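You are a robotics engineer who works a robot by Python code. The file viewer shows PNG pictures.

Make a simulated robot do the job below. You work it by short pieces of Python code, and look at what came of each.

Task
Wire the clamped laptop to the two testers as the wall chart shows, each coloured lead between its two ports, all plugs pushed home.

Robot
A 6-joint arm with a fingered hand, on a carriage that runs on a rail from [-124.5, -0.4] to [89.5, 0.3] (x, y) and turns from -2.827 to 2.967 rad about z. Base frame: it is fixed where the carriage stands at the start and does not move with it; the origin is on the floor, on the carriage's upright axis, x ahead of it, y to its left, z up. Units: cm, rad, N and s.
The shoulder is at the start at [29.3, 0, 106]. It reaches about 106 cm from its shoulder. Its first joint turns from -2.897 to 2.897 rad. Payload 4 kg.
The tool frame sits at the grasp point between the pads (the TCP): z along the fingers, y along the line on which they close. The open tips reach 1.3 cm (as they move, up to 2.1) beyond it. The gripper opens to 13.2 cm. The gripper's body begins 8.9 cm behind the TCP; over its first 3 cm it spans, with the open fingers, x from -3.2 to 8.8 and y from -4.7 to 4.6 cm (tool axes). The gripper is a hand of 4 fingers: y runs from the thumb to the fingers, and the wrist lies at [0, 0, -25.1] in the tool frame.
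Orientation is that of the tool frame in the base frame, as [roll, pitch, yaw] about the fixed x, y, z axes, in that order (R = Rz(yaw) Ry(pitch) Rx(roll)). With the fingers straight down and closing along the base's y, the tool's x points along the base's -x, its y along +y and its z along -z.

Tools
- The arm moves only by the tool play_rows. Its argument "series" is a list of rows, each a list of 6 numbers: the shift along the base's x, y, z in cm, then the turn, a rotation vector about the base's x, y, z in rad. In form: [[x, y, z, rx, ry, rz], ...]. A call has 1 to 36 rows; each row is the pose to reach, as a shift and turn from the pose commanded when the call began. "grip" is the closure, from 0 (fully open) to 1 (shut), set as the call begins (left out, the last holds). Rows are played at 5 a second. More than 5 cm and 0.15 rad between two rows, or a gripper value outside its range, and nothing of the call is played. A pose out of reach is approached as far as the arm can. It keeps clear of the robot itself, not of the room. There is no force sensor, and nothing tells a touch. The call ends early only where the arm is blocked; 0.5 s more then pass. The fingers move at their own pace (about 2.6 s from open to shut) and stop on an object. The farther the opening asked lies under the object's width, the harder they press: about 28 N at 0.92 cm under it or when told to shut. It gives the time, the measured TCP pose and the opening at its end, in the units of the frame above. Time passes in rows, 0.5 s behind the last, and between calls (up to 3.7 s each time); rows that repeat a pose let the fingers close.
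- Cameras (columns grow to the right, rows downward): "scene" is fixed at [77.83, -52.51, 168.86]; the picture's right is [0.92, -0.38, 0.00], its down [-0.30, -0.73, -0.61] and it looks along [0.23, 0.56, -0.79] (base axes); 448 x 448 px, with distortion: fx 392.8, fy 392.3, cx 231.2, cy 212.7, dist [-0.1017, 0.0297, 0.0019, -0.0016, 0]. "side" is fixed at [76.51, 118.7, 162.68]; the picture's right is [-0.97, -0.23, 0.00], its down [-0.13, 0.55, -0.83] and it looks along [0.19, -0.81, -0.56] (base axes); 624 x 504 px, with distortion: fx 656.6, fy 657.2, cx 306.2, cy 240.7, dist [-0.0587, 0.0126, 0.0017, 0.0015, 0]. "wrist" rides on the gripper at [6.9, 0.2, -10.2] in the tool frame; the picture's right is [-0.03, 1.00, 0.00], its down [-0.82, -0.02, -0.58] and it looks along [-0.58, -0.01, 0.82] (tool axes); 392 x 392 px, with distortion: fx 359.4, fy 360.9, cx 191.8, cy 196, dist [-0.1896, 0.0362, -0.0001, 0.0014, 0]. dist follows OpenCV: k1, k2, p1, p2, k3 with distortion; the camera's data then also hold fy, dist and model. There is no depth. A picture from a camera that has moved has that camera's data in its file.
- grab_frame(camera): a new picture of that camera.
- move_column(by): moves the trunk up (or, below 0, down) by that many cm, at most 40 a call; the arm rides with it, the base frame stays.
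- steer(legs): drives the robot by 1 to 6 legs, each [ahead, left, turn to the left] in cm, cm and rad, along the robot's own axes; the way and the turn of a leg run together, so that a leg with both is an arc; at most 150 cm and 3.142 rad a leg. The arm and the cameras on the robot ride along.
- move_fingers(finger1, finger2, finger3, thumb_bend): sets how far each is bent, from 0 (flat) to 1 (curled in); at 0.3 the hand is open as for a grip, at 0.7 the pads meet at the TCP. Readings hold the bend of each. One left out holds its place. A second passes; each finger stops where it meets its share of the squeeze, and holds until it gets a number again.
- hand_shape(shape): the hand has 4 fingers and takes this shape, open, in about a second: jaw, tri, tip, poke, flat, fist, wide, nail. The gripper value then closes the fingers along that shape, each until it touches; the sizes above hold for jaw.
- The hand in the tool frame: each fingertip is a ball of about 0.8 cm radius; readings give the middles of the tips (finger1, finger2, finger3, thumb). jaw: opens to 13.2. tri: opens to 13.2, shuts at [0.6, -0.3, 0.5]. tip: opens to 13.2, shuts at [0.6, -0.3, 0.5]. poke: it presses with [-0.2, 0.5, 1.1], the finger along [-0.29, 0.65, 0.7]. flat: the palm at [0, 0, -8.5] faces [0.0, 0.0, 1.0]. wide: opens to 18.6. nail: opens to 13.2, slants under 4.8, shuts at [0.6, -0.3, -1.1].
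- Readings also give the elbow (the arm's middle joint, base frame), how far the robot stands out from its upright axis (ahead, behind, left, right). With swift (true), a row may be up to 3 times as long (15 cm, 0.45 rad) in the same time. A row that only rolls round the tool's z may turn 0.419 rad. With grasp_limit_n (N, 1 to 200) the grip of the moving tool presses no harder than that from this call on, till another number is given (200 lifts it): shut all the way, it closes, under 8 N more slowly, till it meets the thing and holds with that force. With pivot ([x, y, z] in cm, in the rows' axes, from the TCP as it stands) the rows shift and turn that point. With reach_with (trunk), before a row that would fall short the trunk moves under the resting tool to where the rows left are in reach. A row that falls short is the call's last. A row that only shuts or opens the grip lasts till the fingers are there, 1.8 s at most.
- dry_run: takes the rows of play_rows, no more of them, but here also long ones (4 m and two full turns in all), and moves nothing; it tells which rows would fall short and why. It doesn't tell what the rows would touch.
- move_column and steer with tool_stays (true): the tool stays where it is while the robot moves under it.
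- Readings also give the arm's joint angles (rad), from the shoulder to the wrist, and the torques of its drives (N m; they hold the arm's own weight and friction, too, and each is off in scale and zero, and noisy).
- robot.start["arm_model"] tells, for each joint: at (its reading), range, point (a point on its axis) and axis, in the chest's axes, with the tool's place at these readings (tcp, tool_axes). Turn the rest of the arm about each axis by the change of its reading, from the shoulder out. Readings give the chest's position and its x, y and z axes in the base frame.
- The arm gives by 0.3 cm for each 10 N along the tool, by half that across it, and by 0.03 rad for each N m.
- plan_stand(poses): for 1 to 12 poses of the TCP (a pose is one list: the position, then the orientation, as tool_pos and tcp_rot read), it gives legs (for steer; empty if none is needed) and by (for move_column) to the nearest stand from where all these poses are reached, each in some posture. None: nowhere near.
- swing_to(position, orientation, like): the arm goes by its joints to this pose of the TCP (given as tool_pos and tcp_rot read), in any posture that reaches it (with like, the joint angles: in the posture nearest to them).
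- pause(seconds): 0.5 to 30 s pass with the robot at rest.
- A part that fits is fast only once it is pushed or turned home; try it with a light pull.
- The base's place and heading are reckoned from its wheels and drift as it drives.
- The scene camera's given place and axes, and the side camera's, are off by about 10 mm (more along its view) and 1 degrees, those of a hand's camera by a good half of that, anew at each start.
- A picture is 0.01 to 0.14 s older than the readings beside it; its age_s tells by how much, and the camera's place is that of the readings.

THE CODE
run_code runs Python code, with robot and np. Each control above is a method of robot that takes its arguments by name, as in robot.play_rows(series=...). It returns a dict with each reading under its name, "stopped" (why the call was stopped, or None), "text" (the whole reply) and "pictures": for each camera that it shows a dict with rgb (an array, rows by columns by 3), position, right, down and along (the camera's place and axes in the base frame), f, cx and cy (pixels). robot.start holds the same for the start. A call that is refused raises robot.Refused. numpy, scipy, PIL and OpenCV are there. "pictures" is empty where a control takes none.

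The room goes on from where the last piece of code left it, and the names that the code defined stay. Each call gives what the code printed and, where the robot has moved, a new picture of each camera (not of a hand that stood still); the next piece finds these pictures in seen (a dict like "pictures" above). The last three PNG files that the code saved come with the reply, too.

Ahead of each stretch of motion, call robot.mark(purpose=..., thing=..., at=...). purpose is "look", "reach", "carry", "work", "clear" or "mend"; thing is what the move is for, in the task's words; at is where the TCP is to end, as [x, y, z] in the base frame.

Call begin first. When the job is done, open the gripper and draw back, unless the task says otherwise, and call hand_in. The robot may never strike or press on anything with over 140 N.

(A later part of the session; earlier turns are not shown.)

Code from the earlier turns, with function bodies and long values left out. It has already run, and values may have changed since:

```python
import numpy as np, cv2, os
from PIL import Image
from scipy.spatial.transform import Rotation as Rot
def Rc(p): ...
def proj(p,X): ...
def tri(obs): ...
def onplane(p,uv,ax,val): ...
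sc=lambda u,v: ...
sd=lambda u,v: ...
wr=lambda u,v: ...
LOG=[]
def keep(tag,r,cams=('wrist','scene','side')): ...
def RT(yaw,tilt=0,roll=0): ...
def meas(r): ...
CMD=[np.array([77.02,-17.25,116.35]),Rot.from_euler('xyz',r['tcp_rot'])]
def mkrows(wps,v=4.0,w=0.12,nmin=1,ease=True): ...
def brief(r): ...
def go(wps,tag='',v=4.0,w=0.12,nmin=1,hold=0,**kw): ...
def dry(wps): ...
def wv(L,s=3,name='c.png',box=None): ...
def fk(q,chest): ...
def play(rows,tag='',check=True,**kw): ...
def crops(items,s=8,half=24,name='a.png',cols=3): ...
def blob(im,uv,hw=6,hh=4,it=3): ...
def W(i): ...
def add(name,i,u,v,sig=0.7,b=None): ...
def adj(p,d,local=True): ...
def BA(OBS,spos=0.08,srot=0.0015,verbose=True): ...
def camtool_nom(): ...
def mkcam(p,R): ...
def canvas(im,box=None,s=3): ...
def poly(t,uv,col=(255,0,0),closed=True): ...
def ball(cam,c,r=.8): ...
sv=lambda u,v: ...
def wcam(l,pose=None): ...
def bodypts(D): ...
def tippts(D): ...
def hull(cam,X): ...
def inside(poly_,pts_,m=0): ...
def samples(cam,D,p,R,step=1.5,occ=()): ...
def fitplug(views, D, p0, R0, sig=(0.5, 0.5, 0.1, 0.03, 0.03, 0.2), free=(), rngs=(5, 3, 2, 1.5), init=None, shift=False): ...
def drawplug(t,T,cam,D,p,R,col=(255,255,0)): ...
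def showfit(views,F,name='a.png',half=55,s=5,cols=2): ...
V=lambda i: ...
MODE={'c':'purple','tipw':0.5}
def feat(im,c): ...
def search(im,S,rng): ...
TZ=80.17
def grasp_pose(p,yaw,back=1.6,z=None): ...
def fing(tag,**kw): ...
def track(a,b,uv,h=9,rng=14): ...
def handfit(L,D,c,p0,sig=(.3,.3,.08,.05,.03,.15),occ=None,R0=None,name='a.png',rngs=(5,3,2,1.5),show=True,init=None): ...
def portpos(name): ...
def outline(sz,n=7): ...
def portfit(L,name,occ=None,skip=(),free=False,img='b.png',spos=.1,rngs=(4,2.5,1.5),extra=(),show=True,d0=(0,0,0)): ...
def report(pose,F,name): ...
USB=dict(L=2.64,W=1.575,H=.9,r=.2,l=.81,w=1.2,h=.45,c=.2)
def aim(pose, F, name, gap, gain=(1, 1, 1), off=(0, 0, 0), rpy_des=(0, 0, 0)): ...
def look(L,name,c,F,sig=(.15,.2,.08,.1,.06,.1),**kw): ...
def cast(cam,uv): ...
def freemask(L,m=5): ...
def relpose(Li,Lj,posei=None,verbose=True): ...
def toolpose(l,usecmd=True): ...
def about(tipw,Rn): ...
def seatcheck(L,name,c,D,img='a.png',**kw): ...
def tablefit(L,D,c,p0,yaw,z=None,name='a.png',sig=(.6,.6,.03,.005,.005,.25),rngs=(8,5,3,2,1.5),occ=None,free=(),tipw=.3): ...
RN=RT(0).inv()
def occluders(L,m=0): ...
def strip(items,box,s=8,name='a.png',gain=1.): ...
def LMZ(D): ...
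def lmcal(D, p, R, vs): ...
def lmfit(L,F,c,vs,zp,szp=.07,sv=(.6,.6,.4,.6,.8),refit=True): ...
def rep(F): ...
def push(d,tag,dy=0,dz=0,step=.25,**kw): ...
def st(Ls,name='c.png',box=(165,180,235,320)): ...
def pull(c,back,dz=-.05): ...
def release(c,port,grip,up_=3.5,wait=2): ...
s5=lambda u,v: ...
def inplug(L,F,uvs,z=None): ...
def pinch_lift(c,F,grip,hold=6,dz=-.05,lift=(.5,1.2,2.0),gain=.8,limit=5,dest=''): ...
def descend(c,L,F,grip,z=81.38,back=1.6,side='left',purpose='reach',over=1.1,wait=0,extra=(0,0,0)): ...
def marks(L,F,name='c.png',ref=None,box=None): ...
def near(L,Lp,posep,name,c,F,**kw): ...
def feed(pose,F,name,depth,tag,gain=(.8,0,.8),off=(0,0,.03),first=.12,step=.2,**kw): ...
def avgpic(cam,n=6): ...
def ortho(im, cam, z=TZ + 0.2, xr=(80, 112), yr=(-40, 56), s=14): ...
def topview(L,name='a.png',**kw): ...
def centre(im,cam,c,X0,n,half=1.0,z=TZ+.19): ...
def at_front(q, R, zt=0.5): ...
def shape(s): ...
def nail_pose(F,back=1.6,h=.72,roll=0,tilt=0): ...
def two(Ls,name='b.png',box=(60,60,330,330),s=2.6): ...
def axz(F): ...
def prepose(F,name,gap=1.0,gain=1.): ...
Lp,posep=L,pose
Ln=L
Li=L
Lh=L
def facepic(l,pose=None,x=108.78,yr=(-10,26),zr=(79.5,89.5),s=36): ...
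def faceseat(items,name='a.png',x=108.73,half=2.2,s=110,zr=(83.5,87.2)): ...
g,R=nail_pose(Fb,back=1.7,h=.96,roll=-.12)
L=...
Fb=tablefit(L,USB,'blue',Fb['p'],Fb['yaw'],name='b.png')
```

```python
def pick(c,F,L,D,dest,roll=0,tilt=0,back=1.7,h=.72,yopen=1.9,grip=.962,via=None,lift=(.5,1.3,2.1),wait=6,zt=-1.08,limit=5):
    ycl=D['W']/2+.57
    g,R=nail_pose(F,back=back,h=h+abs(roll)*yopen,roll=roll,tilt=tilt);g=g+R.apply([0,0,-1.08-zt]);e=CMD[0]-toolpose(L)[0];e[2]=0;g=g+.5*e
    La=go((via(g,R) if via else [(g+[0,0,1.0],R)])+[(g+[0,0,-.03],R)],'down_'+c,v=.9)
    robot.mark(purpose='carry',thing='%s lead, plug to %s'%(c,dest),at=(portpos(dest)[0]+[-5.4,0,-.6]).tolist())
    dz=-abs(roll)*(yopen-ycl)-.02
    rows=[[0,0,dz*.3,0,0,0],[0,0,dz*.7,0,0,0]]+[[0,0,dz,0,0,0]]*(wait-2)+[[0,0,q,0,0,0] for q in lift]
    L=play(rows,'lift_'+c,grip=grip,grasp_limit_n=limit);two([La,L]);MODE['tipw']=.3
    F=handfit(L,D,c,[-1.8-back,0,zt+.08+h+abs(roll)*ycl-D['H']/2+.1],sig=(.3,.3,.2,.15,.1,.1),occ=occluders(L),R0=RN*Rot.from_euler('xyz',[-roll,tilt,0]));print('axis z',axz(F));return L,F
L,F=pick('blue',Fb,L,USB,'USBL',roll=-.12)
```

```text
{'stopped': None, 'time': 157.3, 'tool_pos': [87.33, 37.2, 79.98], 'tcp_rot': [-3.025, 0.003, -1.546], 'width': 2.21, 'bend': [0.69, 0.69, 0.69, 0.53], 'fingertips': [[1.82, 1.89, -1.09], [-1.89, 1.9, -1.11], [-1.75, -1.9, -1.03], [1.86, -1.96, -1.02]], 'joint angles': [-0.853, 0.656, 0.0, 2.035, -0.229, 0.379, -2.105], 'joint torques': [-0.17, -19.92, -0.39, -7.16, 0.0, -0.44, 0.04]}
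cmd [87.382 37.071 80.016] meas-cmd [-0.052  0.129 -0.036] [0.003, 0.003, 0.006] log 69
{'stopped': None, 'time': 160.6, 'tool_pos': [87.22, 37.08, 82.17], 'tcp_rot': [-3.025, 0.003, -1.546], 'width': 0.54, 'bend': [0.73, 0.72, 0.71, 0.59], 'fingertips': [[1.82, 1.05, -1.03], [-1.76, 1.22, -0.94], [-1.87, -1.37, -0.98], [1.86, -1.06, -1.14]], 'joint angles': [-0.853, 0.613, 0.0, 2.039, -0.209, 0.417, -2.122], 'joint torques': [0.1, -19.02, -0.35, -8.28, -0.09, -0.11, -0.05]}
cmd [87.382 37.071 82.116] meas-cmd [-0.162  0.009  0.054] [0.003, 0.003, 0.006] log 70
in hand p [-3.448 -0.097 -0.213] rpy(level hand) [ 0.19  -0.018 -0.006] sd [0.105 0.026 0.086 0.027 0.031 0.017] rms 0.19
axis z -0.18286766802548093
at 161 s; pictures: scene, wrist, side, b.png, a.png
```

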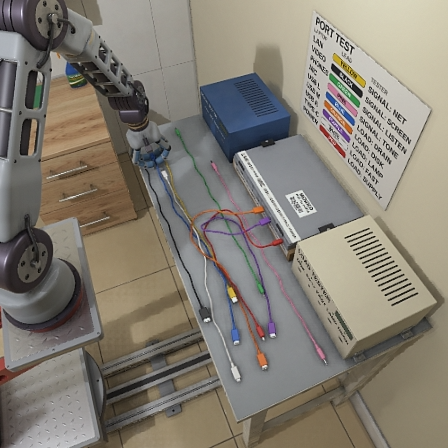

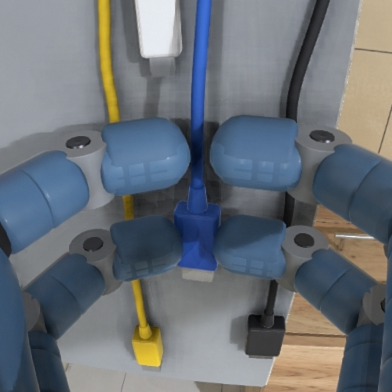

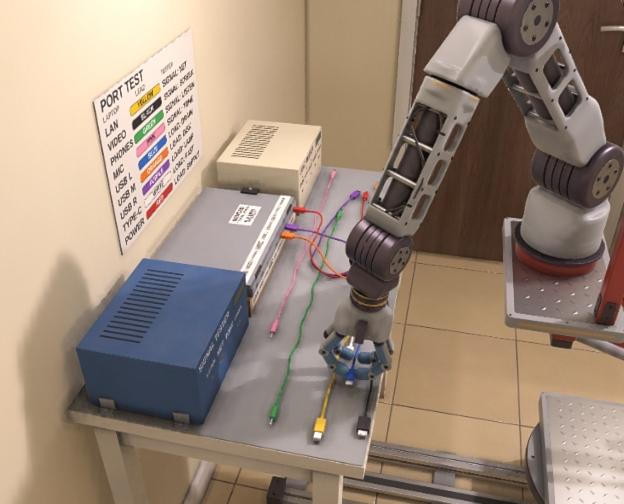

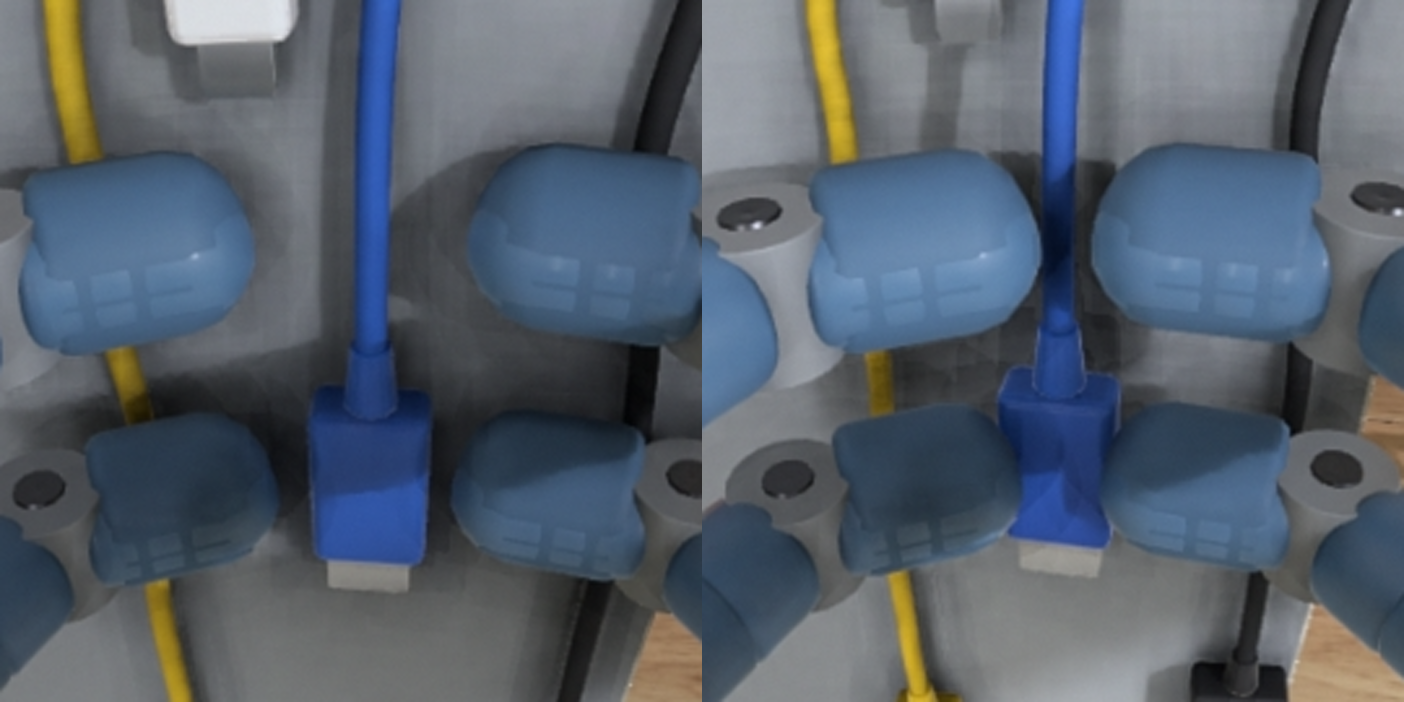

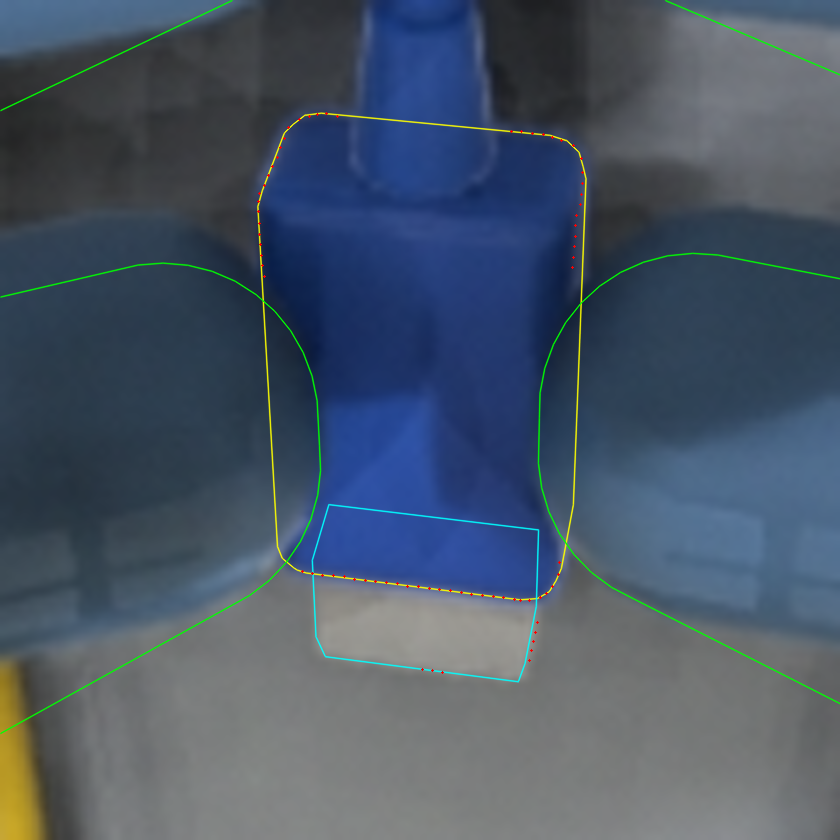

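```python
Lq=L
L=play([[.1,-.2,0,0,0,0],[.2,-.5,0,0,0,0]],'firm_blue',grip=.962,grasp_limit_n=200)
two([Lq,L])
F=handfit(L,USB,'blue',F['p'],sig=(.3,.3,.2,.15,.1,.1),occ=occluders(L),R0=F['R']);print(axz(F))
```

```text
{'stopped': None, 'time': 161.5, 'tool_pos': [87.53, 36.49, 82.08], 'tcp_rot': [-3.025, 0.003, -1.546], 'width': 0.57, 'bend': [0.73, 0.72, 0.72, 0.59], 'fingertips': [[1.82, 1.05, -1.03], [-1.74, 1.28, -0.98], [-1.75, -1.34, -0.96], [1.86, -1.06, -1.14]], 'joint angles': [-0.841, 0.611, 0.0, 2.044, -0.209, 0.412, -2.136], 'joint torques': [-0.19, -19.72, -0.26, -7.42, -0.04, -0.03, 0.02]}
cmd [87.582 36.571 82.116] meas-cmd [-0.052 -0.081 -0.036] [0.003, 0.003, 0.006] log 71
in hand p [-3.511  0.017 -0.252] rpy(level hand) [ 0.117 -0.042  0.001] sd [0.075 0.019 0.066 0.024 0.026 0.012] rms 0.11
-0.18081349975266325
at 161 s; pictures: scene, wrist, side, b.png, a.png
```

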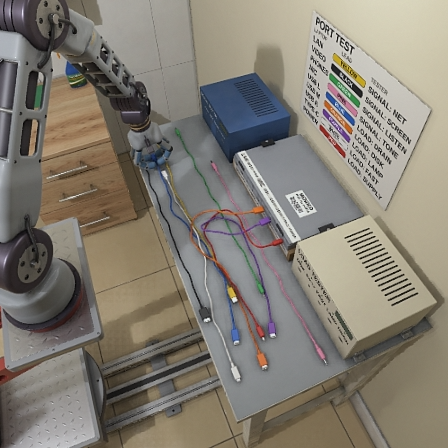

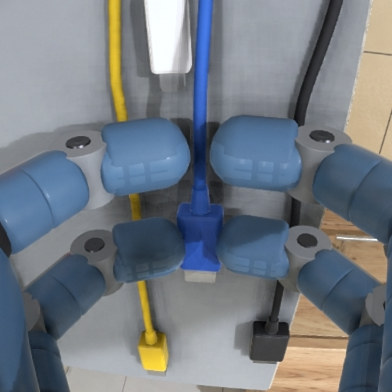

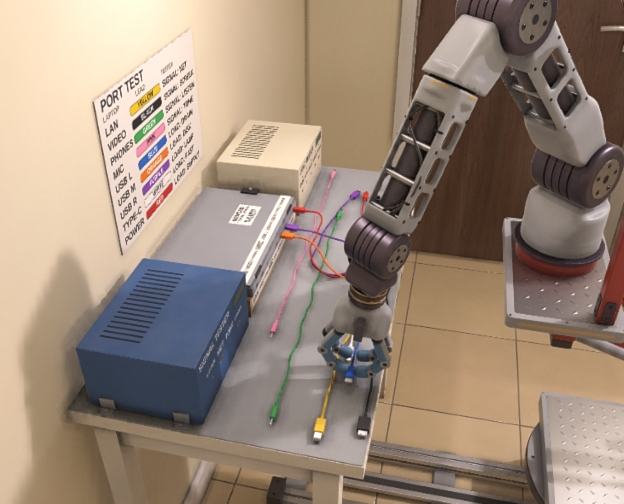

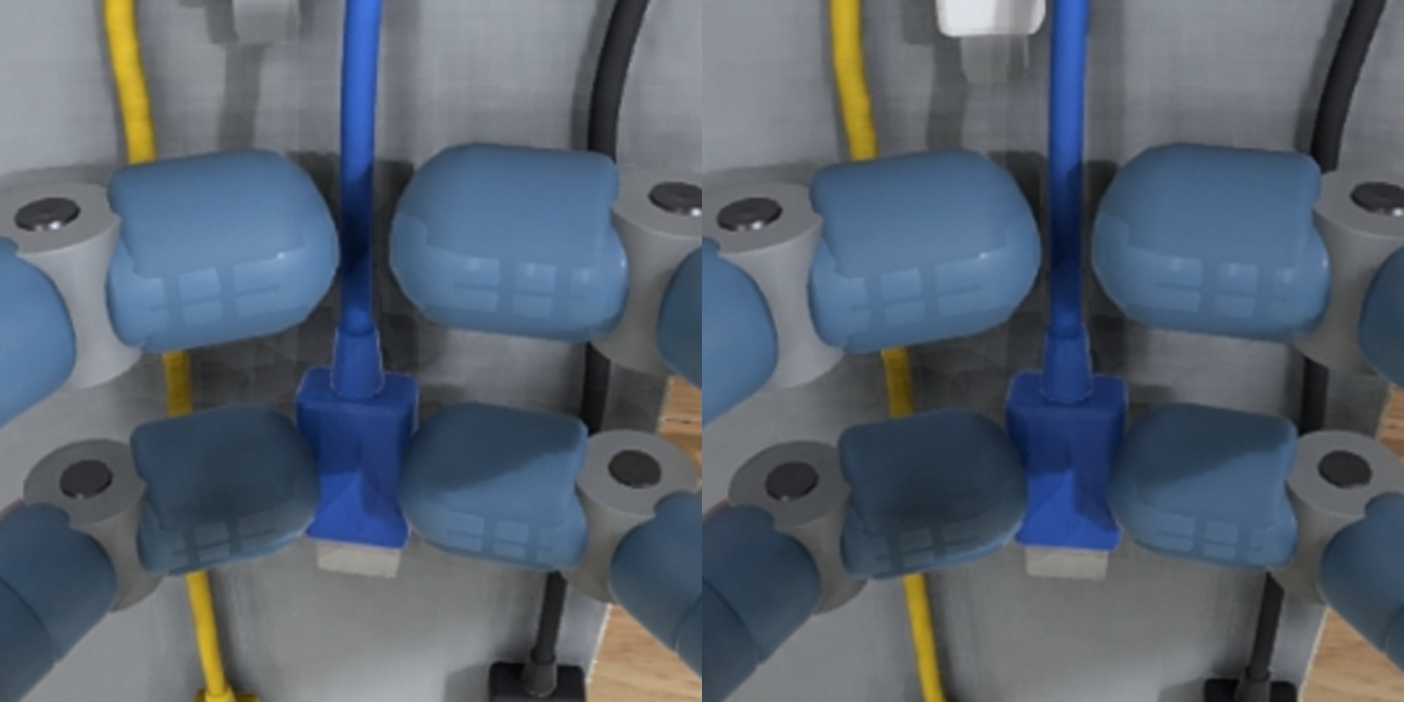

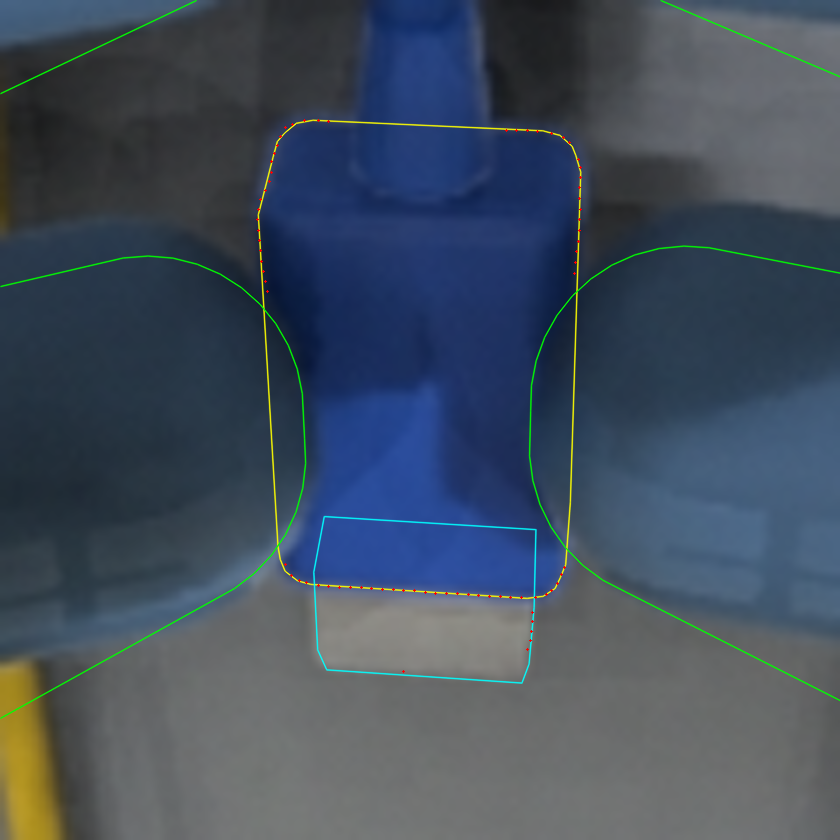

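```python
g,R=prepose(F,'USBL',1.1)
robot.mark(purpose='carry',thing='blue lead, left plug to USB L',at=g.tolist())
L=go([([89.5,32.5,86.5],RT(1.3,0,-.11)),([96,21,88.3],RT(.6,0,-.1)),([101.8,11.5,87.8],RT(.1,0,-.09)),(g+[-.3,.2,1.3],R),(g,R)],'pre_blue',v=3.0,w=.125)
MODE['tipw']=.3
pose,F=look(L,'USBL','blue',F,skip=('USBR','POWER','USBM'));print(axz(F));wv(L)
```

```text
{'stopped': None, 'time': 165.2, 'tool_pos': [103.34, 8.3, 85.02], 'tcp_rot': [-3.058, -0.003, -3.138], 'width': 0.56, 'bend': [0.73, 0.72, 0.72, 0.59], 'fingertips': [[1.82, 1.05, -1.03], [-1.74, 1.28, -0.98], [-1.75, -1.34, -0.96], [1.86, -1.06, -1.14]], 'joint angles': [-0.199, 0.604, 0.0, 1.93, -0.136, 0.63, -1.265], 'joint torques': [-0.44, -19.64, -0.61, -9.58, 0.02, -0.05, 0.09]}
cmd [103.31    8.315  84.987] meas-cmd [ 0.03  -0.015  0.033] [-0.001, 0.003, 0.005] log 72
in hand p [-3.544  0.006 -0.254] rpy(level hand) [ 0.14  -0.054 -0.   ] sd [0.049 0.013 0.045 0.025 0.02  0.008] rms 0.12
port fit: tool [103.253   8.365  84.956] shift [ 0.05  -0.    -0.066] sd [0.063 0.015 0.052] rot [ 0.001  0.    -0.001] dsize [0. 0.] n 29 rms 0.24
tip - port [-1.124  0.061  0.001] plug rpy [ 0.059 -0.051  0.008] body front - face -1.93
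-0.15973085172936538
at 165 s; pictures: scene, wrist, side, a.png, b.png, c.png
```

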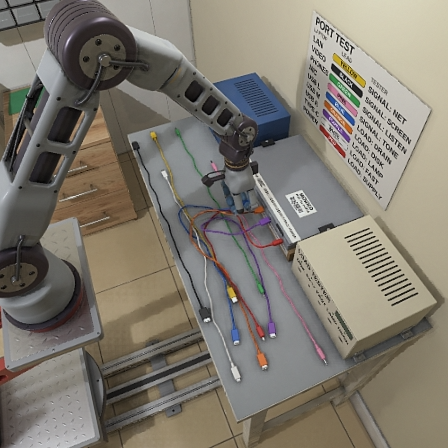

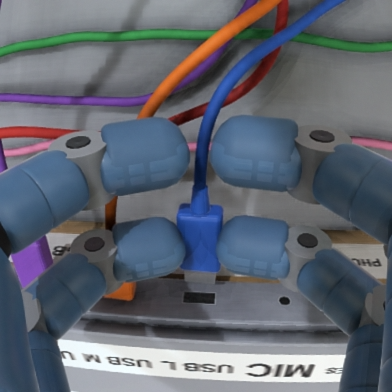

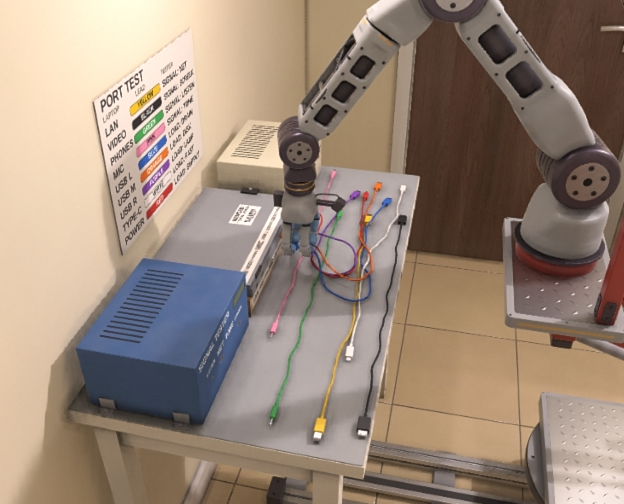

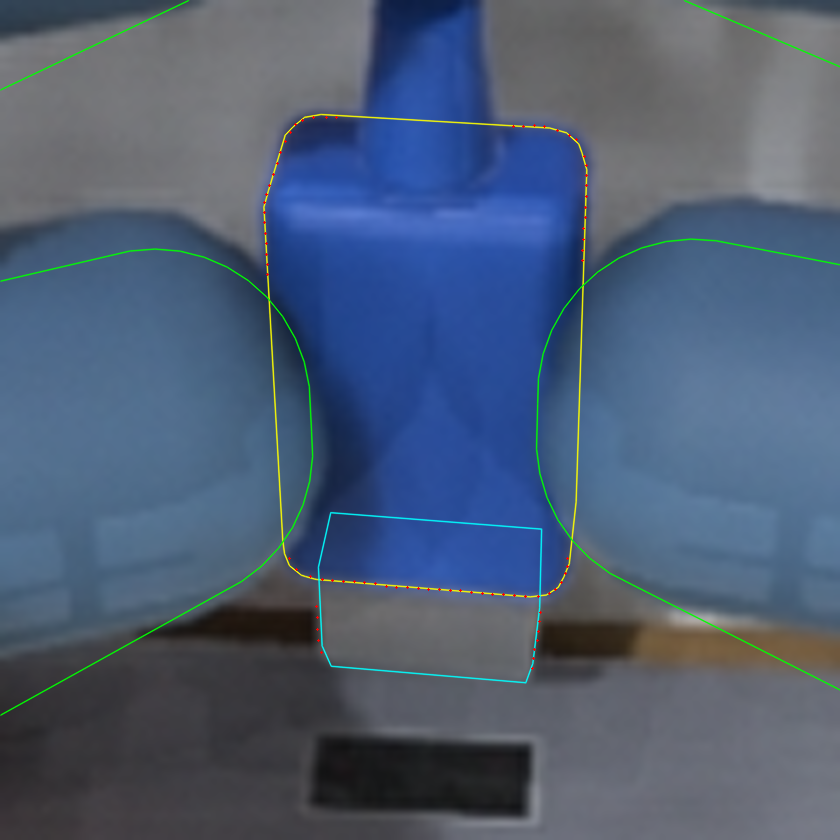

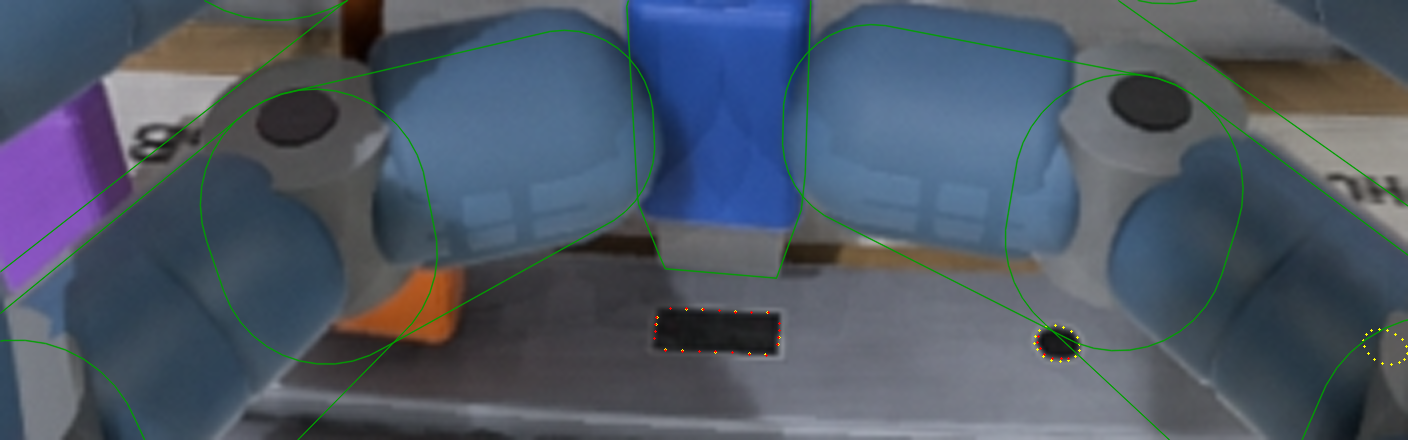

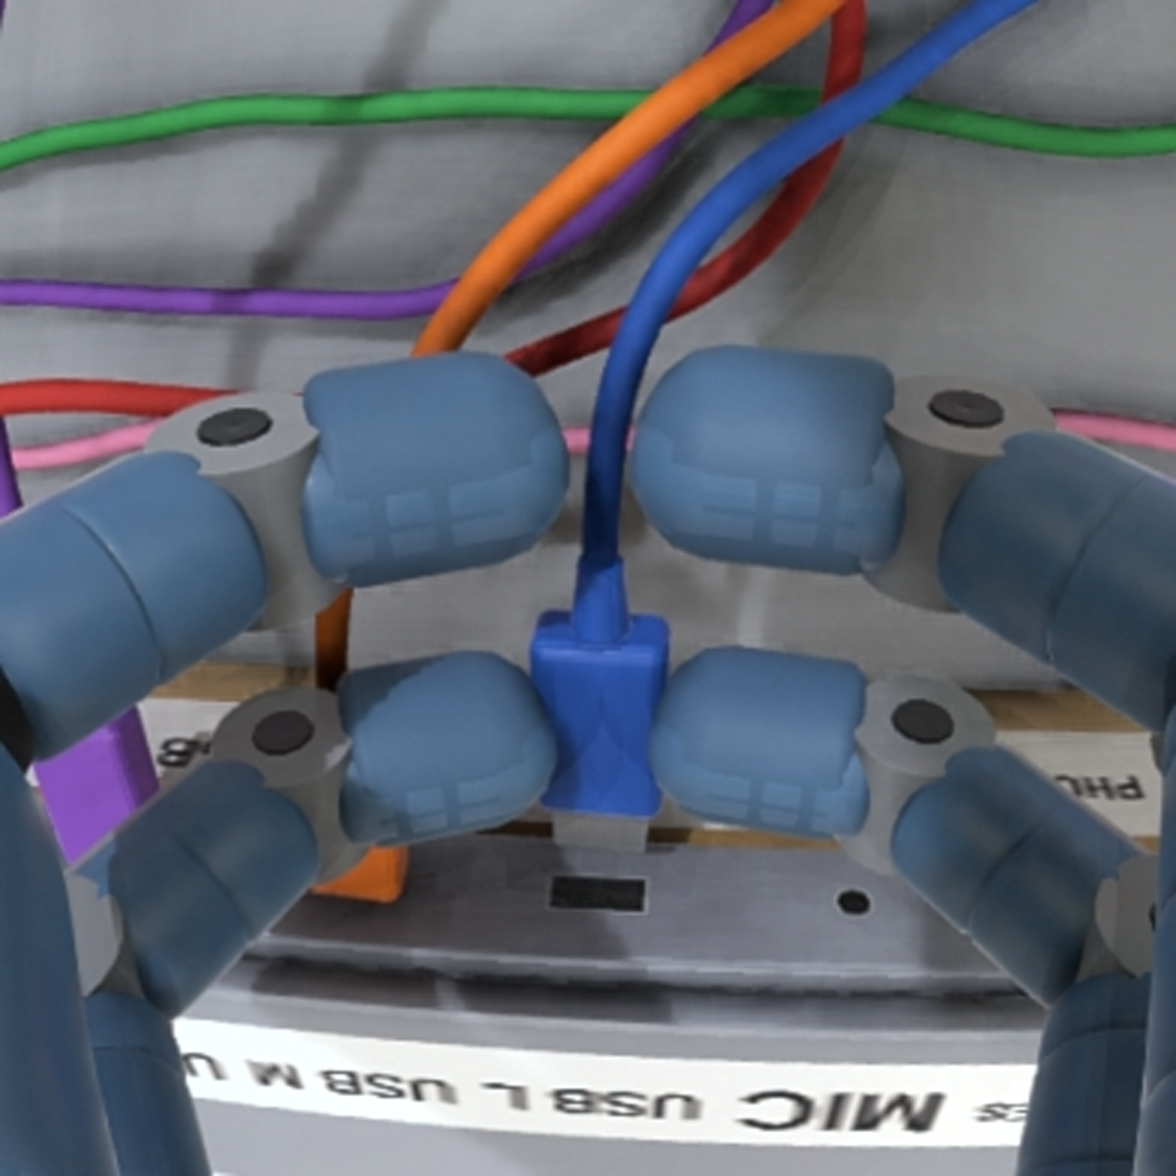

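```python
def tonear(pose,F,name,c,gain=(.9,.6,1),gap=.3,off=(0,0,.02),**kw):
    global L,Lp,posep
    Lp,posep=L,pose
    p1,R1=aim(pose,F,name,gap,gain=gain,off=off)
    robot.mark(purpose='work',thing='%s plug into %s'%(c,name),at=(p1+[gap+F['D']['l'],0,0]).tolist())
    L=go([(p1,R1)],'near_'+c,nmin=3);MODE['tipw']=.01
    return near(L,Lp,posep,name,c,F,**kw)
pose,F=tonear(pose,F,'USBL','blue',skip=('USBR','POWER','USBM'))
```

```text
{'stopped': None, 'time': 166.3, 'tool_pos': [104.04, 8.22, 85.01], 'tcp_rot': [-3.011, -0.026, 3.132], 'width': 0.56, 'bend': [0.73, 0.72, 0.72, 0.59], 'fingertips': [[1.82, 1.05, -1.03], [-1.74, 1.28, -0.98], [-1.75, -1.34, -0.96], [1.86, -1.06, -1.14]], 'joint angles': [-0.215, 0.63, 0.0, 1.873, -0.188, 0.702, -1.201], 'joint torques': [0.39, -20.66, 0.01, -8.95, -0.12, -0.02, 0.02]}
cmd [104.127   8.282  85.141] meas-cmd [-0.087 -0.062 -0.131] [0.005, -0.004, 0.002] log 73
in hand p [-3.546  0.004 -0.256] rpy(level hand) [ 0.146 -0.056  0.   ] sd [0.022 0.026 0.021 0.028 0.014 0.013] rms 0.15
pic move [ 0.859 -0.077  0.117] [-0.049  0.024 -0.01 ] | read move [ 0.851 -0.033  0.082] [-0.048  0.024 -0.012] n 2194 rms 0.66
tip - port [-0.257 -0.05   0.015] plug rpy [ 0.016 -0.029  0.   ] body front - face -1.07
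port fit: tool [104.088   8.332  85.132] shift [0.035 0.    0.028] sd [0.073 0.018 0.065] rot [ 0. -0. -0.] dsize [ 0.001 -0.   ] n 12 rms 0.17
tip - port [-0.281 -0.013  0.075] plug rpy [ 0.016 -0.029 -0.002] body front - face -1.09
model marks [188.765 214.018 270.962 283.07  203.913]
at 166 s; pictures: scene, wrist, side, a.png, b.png, c.png
```

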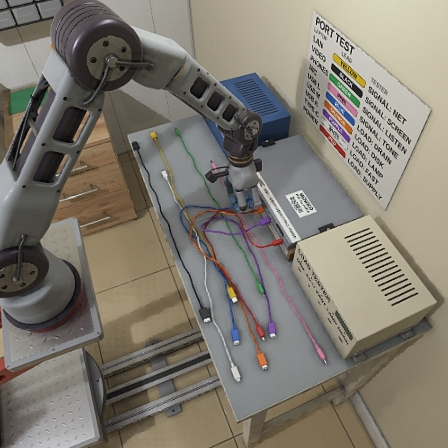

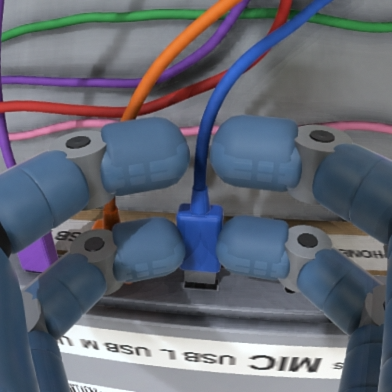

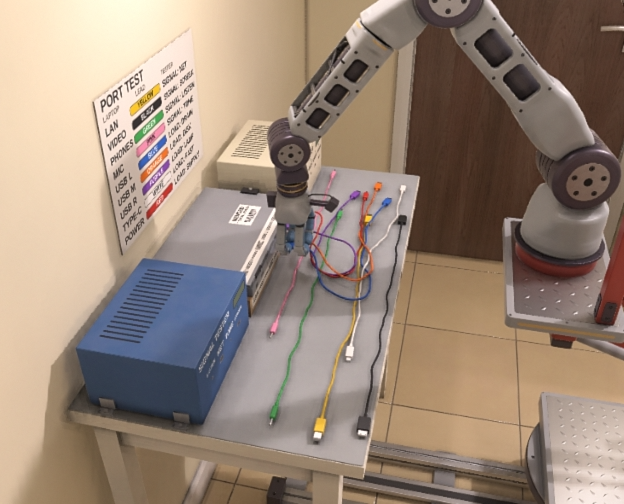

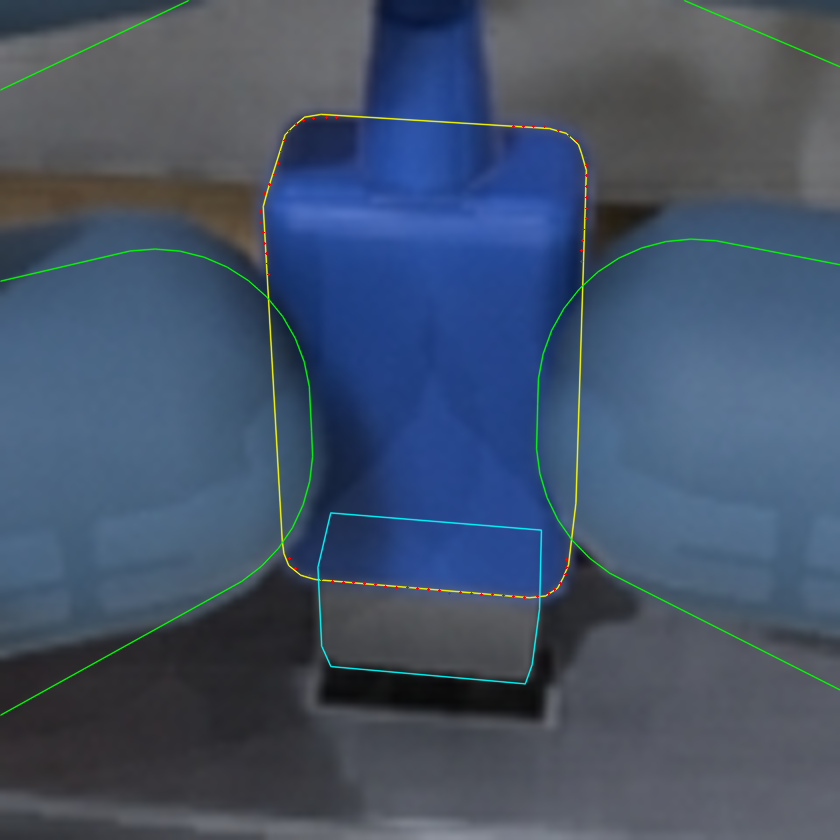

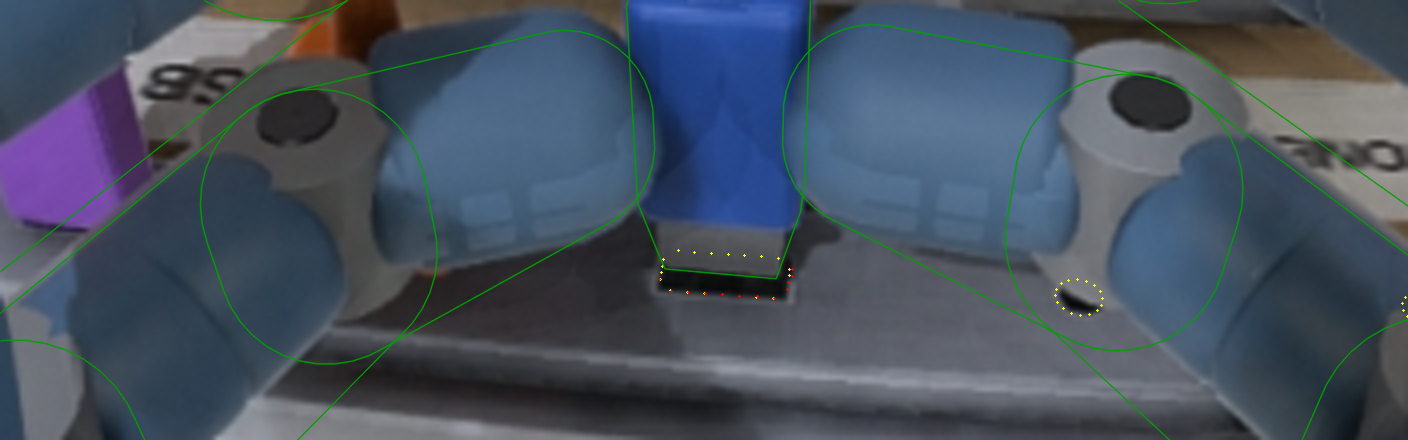

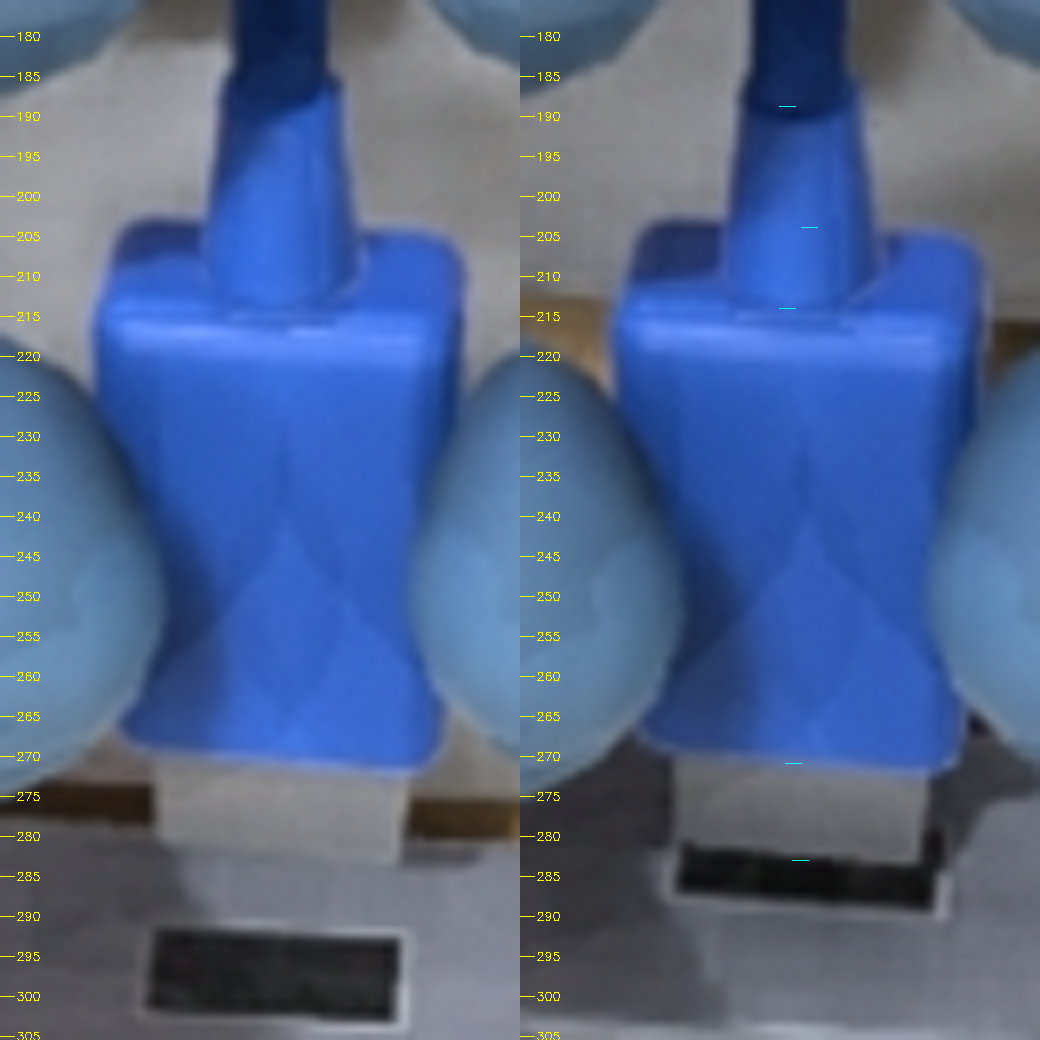

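```python
def axialN(L): return -L['r']['joint torques'][5]/.256
def feed2(c,dy,dz,d=.85,box=(160,180,240,310)):
    global L,Ln
    Ln=L;n=int(np.ceil((d-.08)/.2));xs=np.linspace(.08,d,n+1)
    L=play([[x,dy,dz+.02*k/n,0,0,0] for k,x in enumerate(xs)],'in_'+c);st([Ln,L],box=box);relpose(Ln,L);print('N',axialN(L))
feed2('blue',.03,0)
```

```text
{'stopped': None, 'time': 167.6, 'tool_pos': [104.68, 8.45, 85.05], 'tcp_rot': [-3.01, -0.028, 3.132], 'width': 0.62, 'bend': [0.73, 0.72, 0.72, 0.59], 'fingertips': [[1.82, 1.05, -1.03], [-1.74, 1.28, -0.98], [-1.75, -1.34, -0.96], [1.86, -1.06, -1.14]], 'joint angles': [-0.213, 0.642, 0.0, 1.852, -0.187, 0.714, -1.206], 'joint torques': [1.1, -21.72, -0.18, -14.39, -0.41, -1.33, 0.0]}
cmd [104.977   8.312  85.161] meas-cmd [-0.297  0.138 -0.111] [0.004, -0.002, 0.002] log 74
pic move [ 0.558  0.034 -0.058] [ 0.  0. -0.] | read move [0.577 0.084 0.006] [-0.001  0.002  0.   ] n 2106 rms 0.77
N 5.1953125
at 168 s; pictures: scene, wrist, side, c.png
```

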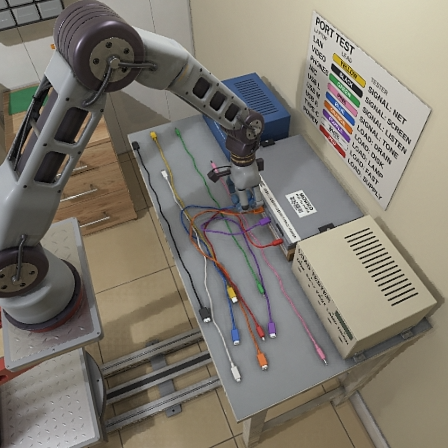

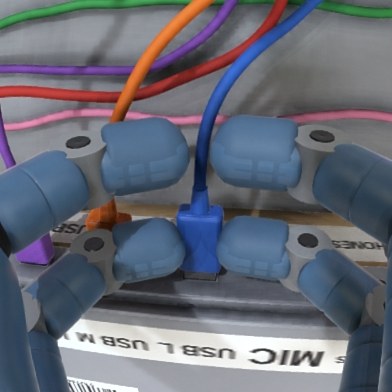

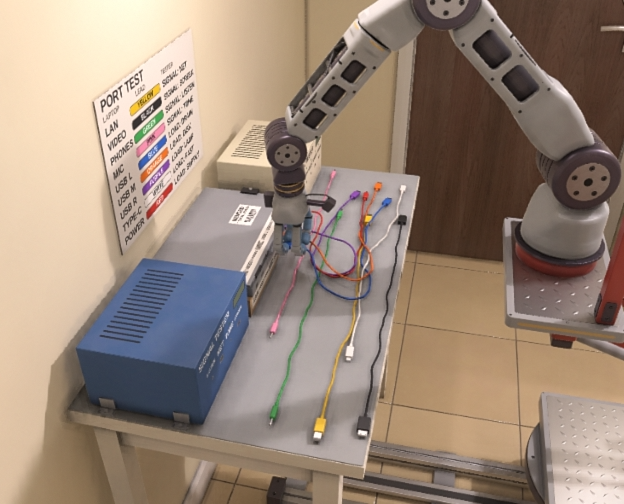

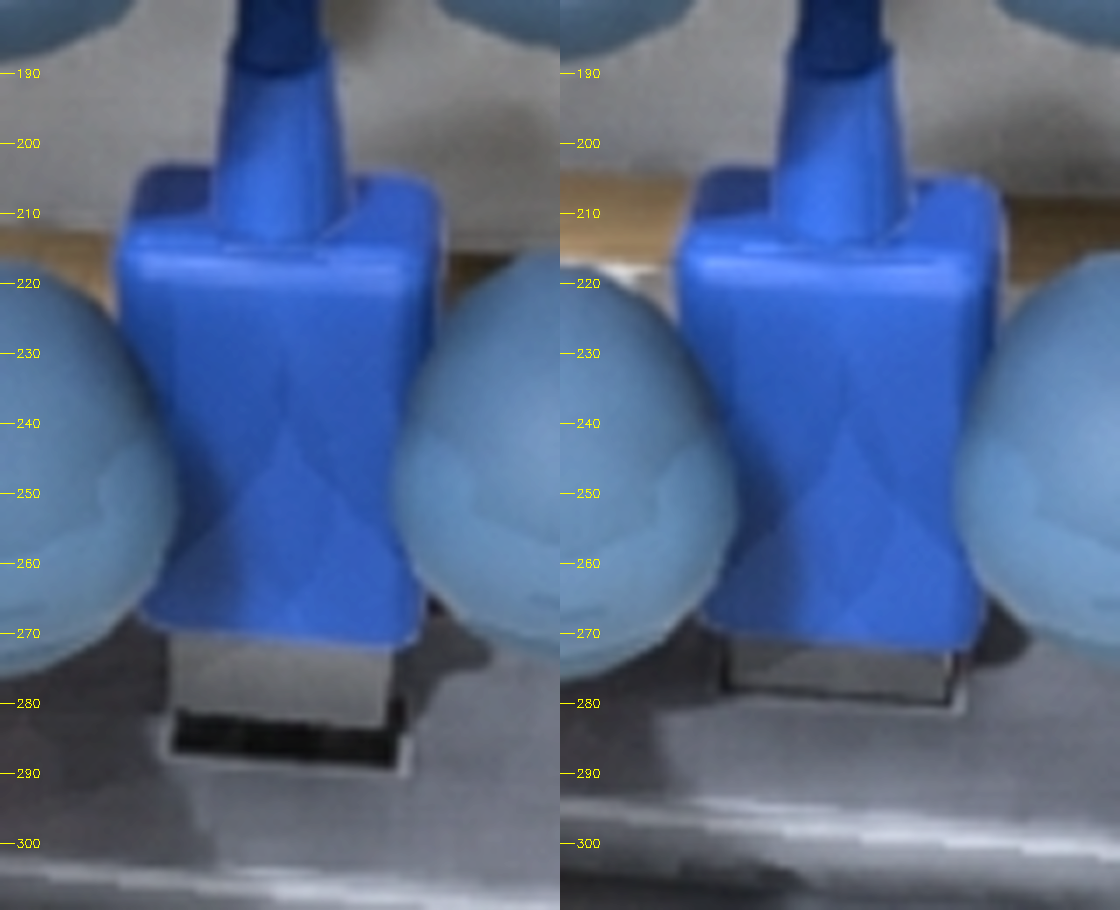

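```python
def home(c,d=1.05,dz=.04,box=(160,180,240,310)):
    global L,Li
    Li=L;L=push(d,'home_'+c,dz=dz);st([Li,L],box=box);relpose(Li,L);print('N',axialN(L))
home('blue',1.05);faceseat([(Li,8.35),(L,8.35),(73,1.15)])
```

```text
{'stopped': None, 'time': 168.8, 'tool_pos': [105.43, 8.41, 85.06], 'tcp_rot': [-3.01, -0.033, 3.132], 'width': 0.63, 'bend': [0.73, 0.72, 0.72, 0.59], 'fingertips': [[1.82, 1.05, -1.03], [-1.75, 1.29, -1.14], [-1.75, -1.34, -0.96], [1.86, -1.06, -1.14]], 'joint angles': [-0.209, 0.654, 0.0, 1.822, -0.182, 0.735, -1.213], 'joint torques': [1.49, -23.58, 0.02, -21.67, -0.74, -3.17, -0.03]}
cmd [106.027   8.312  85.201] meas-cmd [-0.597  0.098 -0.141] [0.004, 0.003, 0.002] log 75
pic move [ 0.837  0.121 -0.108] [-0.012 -0.007 -0.022] | read move [ 0.738 -0.047  0.052] [-0.001  0.005 -0.002] n 1936 rms 0.83
N 12.3828125
at 169 s; pictures: scene, wrist, side, c.png, a.png
```

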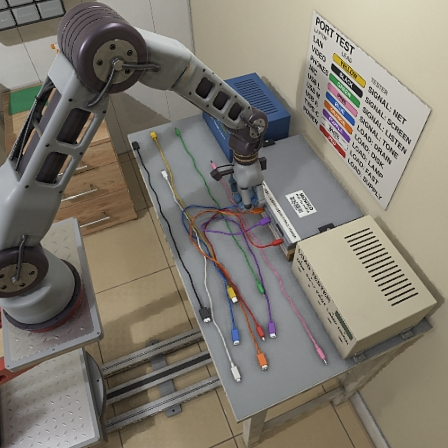

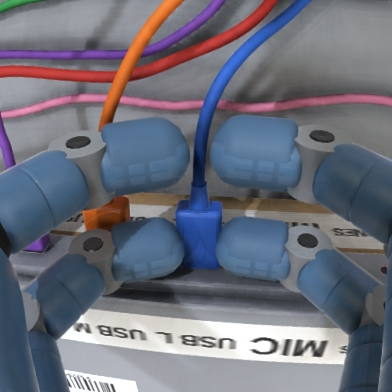

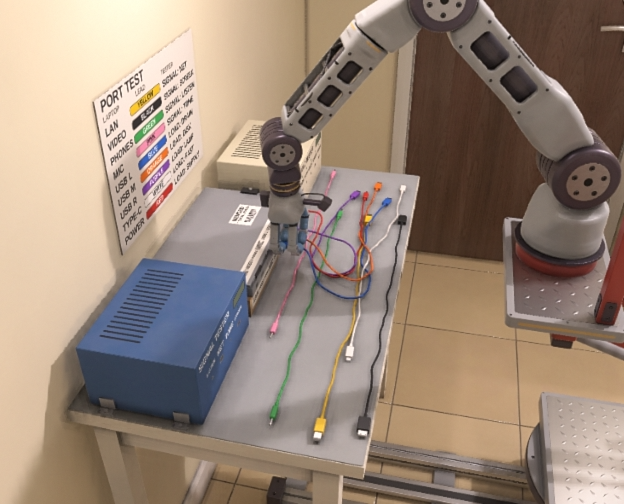

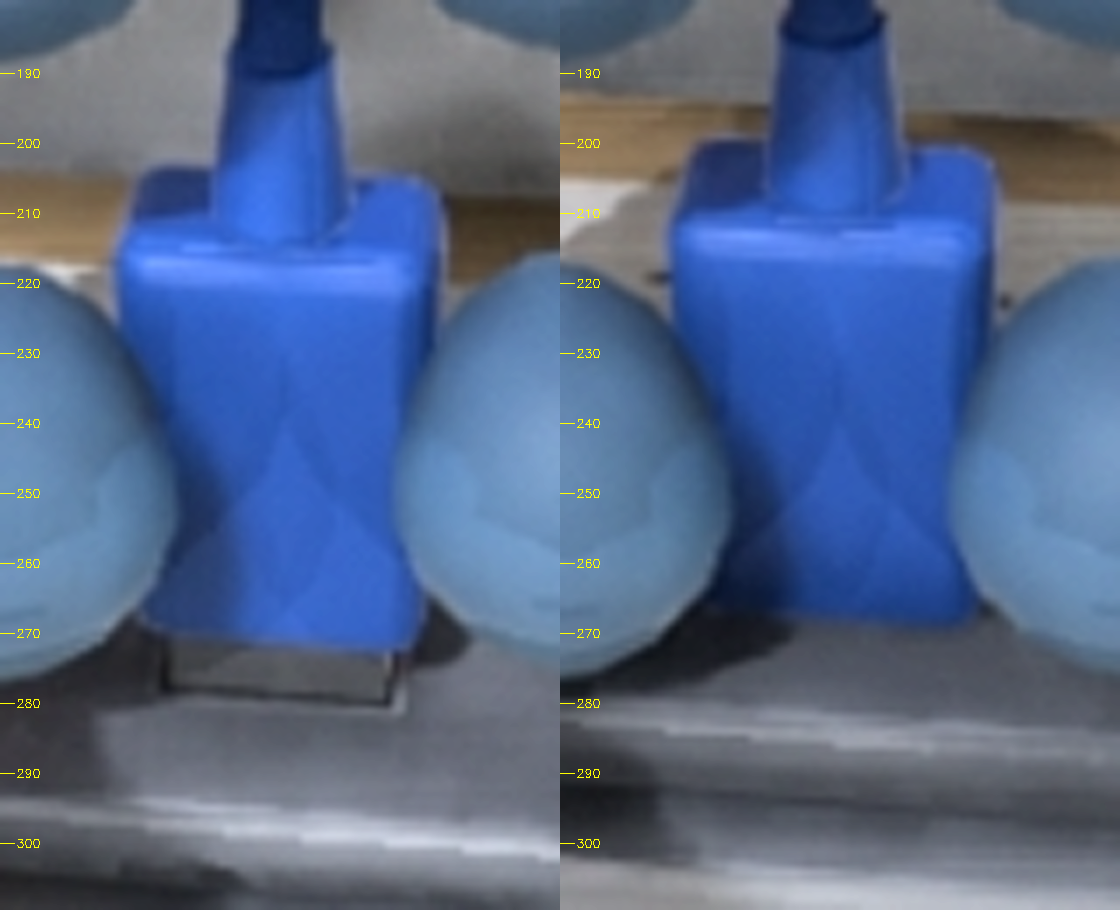

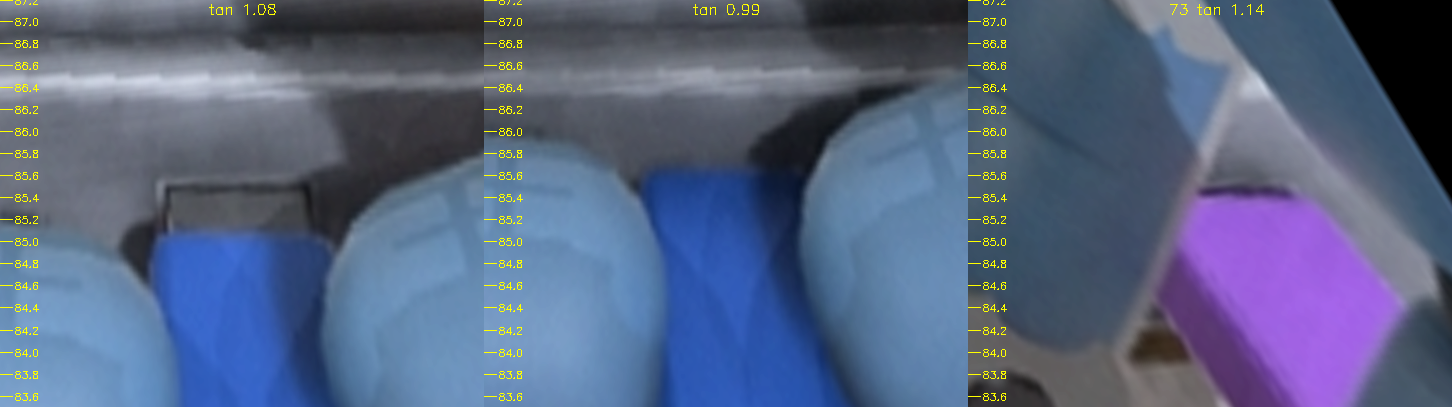

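```python
def tug(c,back,y0=None,box=(160,180,240,310)):
    global L,Lh
    Lh=L;L=pull(c,back,dz=-.03);st([Lh,L],box=box);print('N',axialN(L))
    if y0 is not None: faceseat([(Lh,y0),(L,y0)])
tug('blue',.9,8.35)
```

```text
{'stopped': None, 'time': 169.6, 'tool_pos': [105.41, 8.4, 85.06], 'tcp_rot': [-3.012, -0.025, 3.133], 'width': 0.63, 'bend': [0.73, 0.72, 0.72, 0.59], 'fingertips': [[1.82, 1.05, -1.03], [-1.79, 1.31, -1.01], [-1.75, -1.34, -0.96], [1.86, -1.06, -1.14]], 'joint angles': [-0.211, 0.648, 0.0, 1.834, -0.185, 0.719, -1.211], 'joint torques': [0.14, -21.73, -0.57, -7.28, 0.31, 1.19, -0.01]}
cmd [105.127   8.312  85.171] meas-cmd [ 0.283  0.088 -0.111] [0.006, -0.005, 0.003] log 76
N -4.6484375
at 170 s; pictures: scene, wrist, side, c.png, a.png
```

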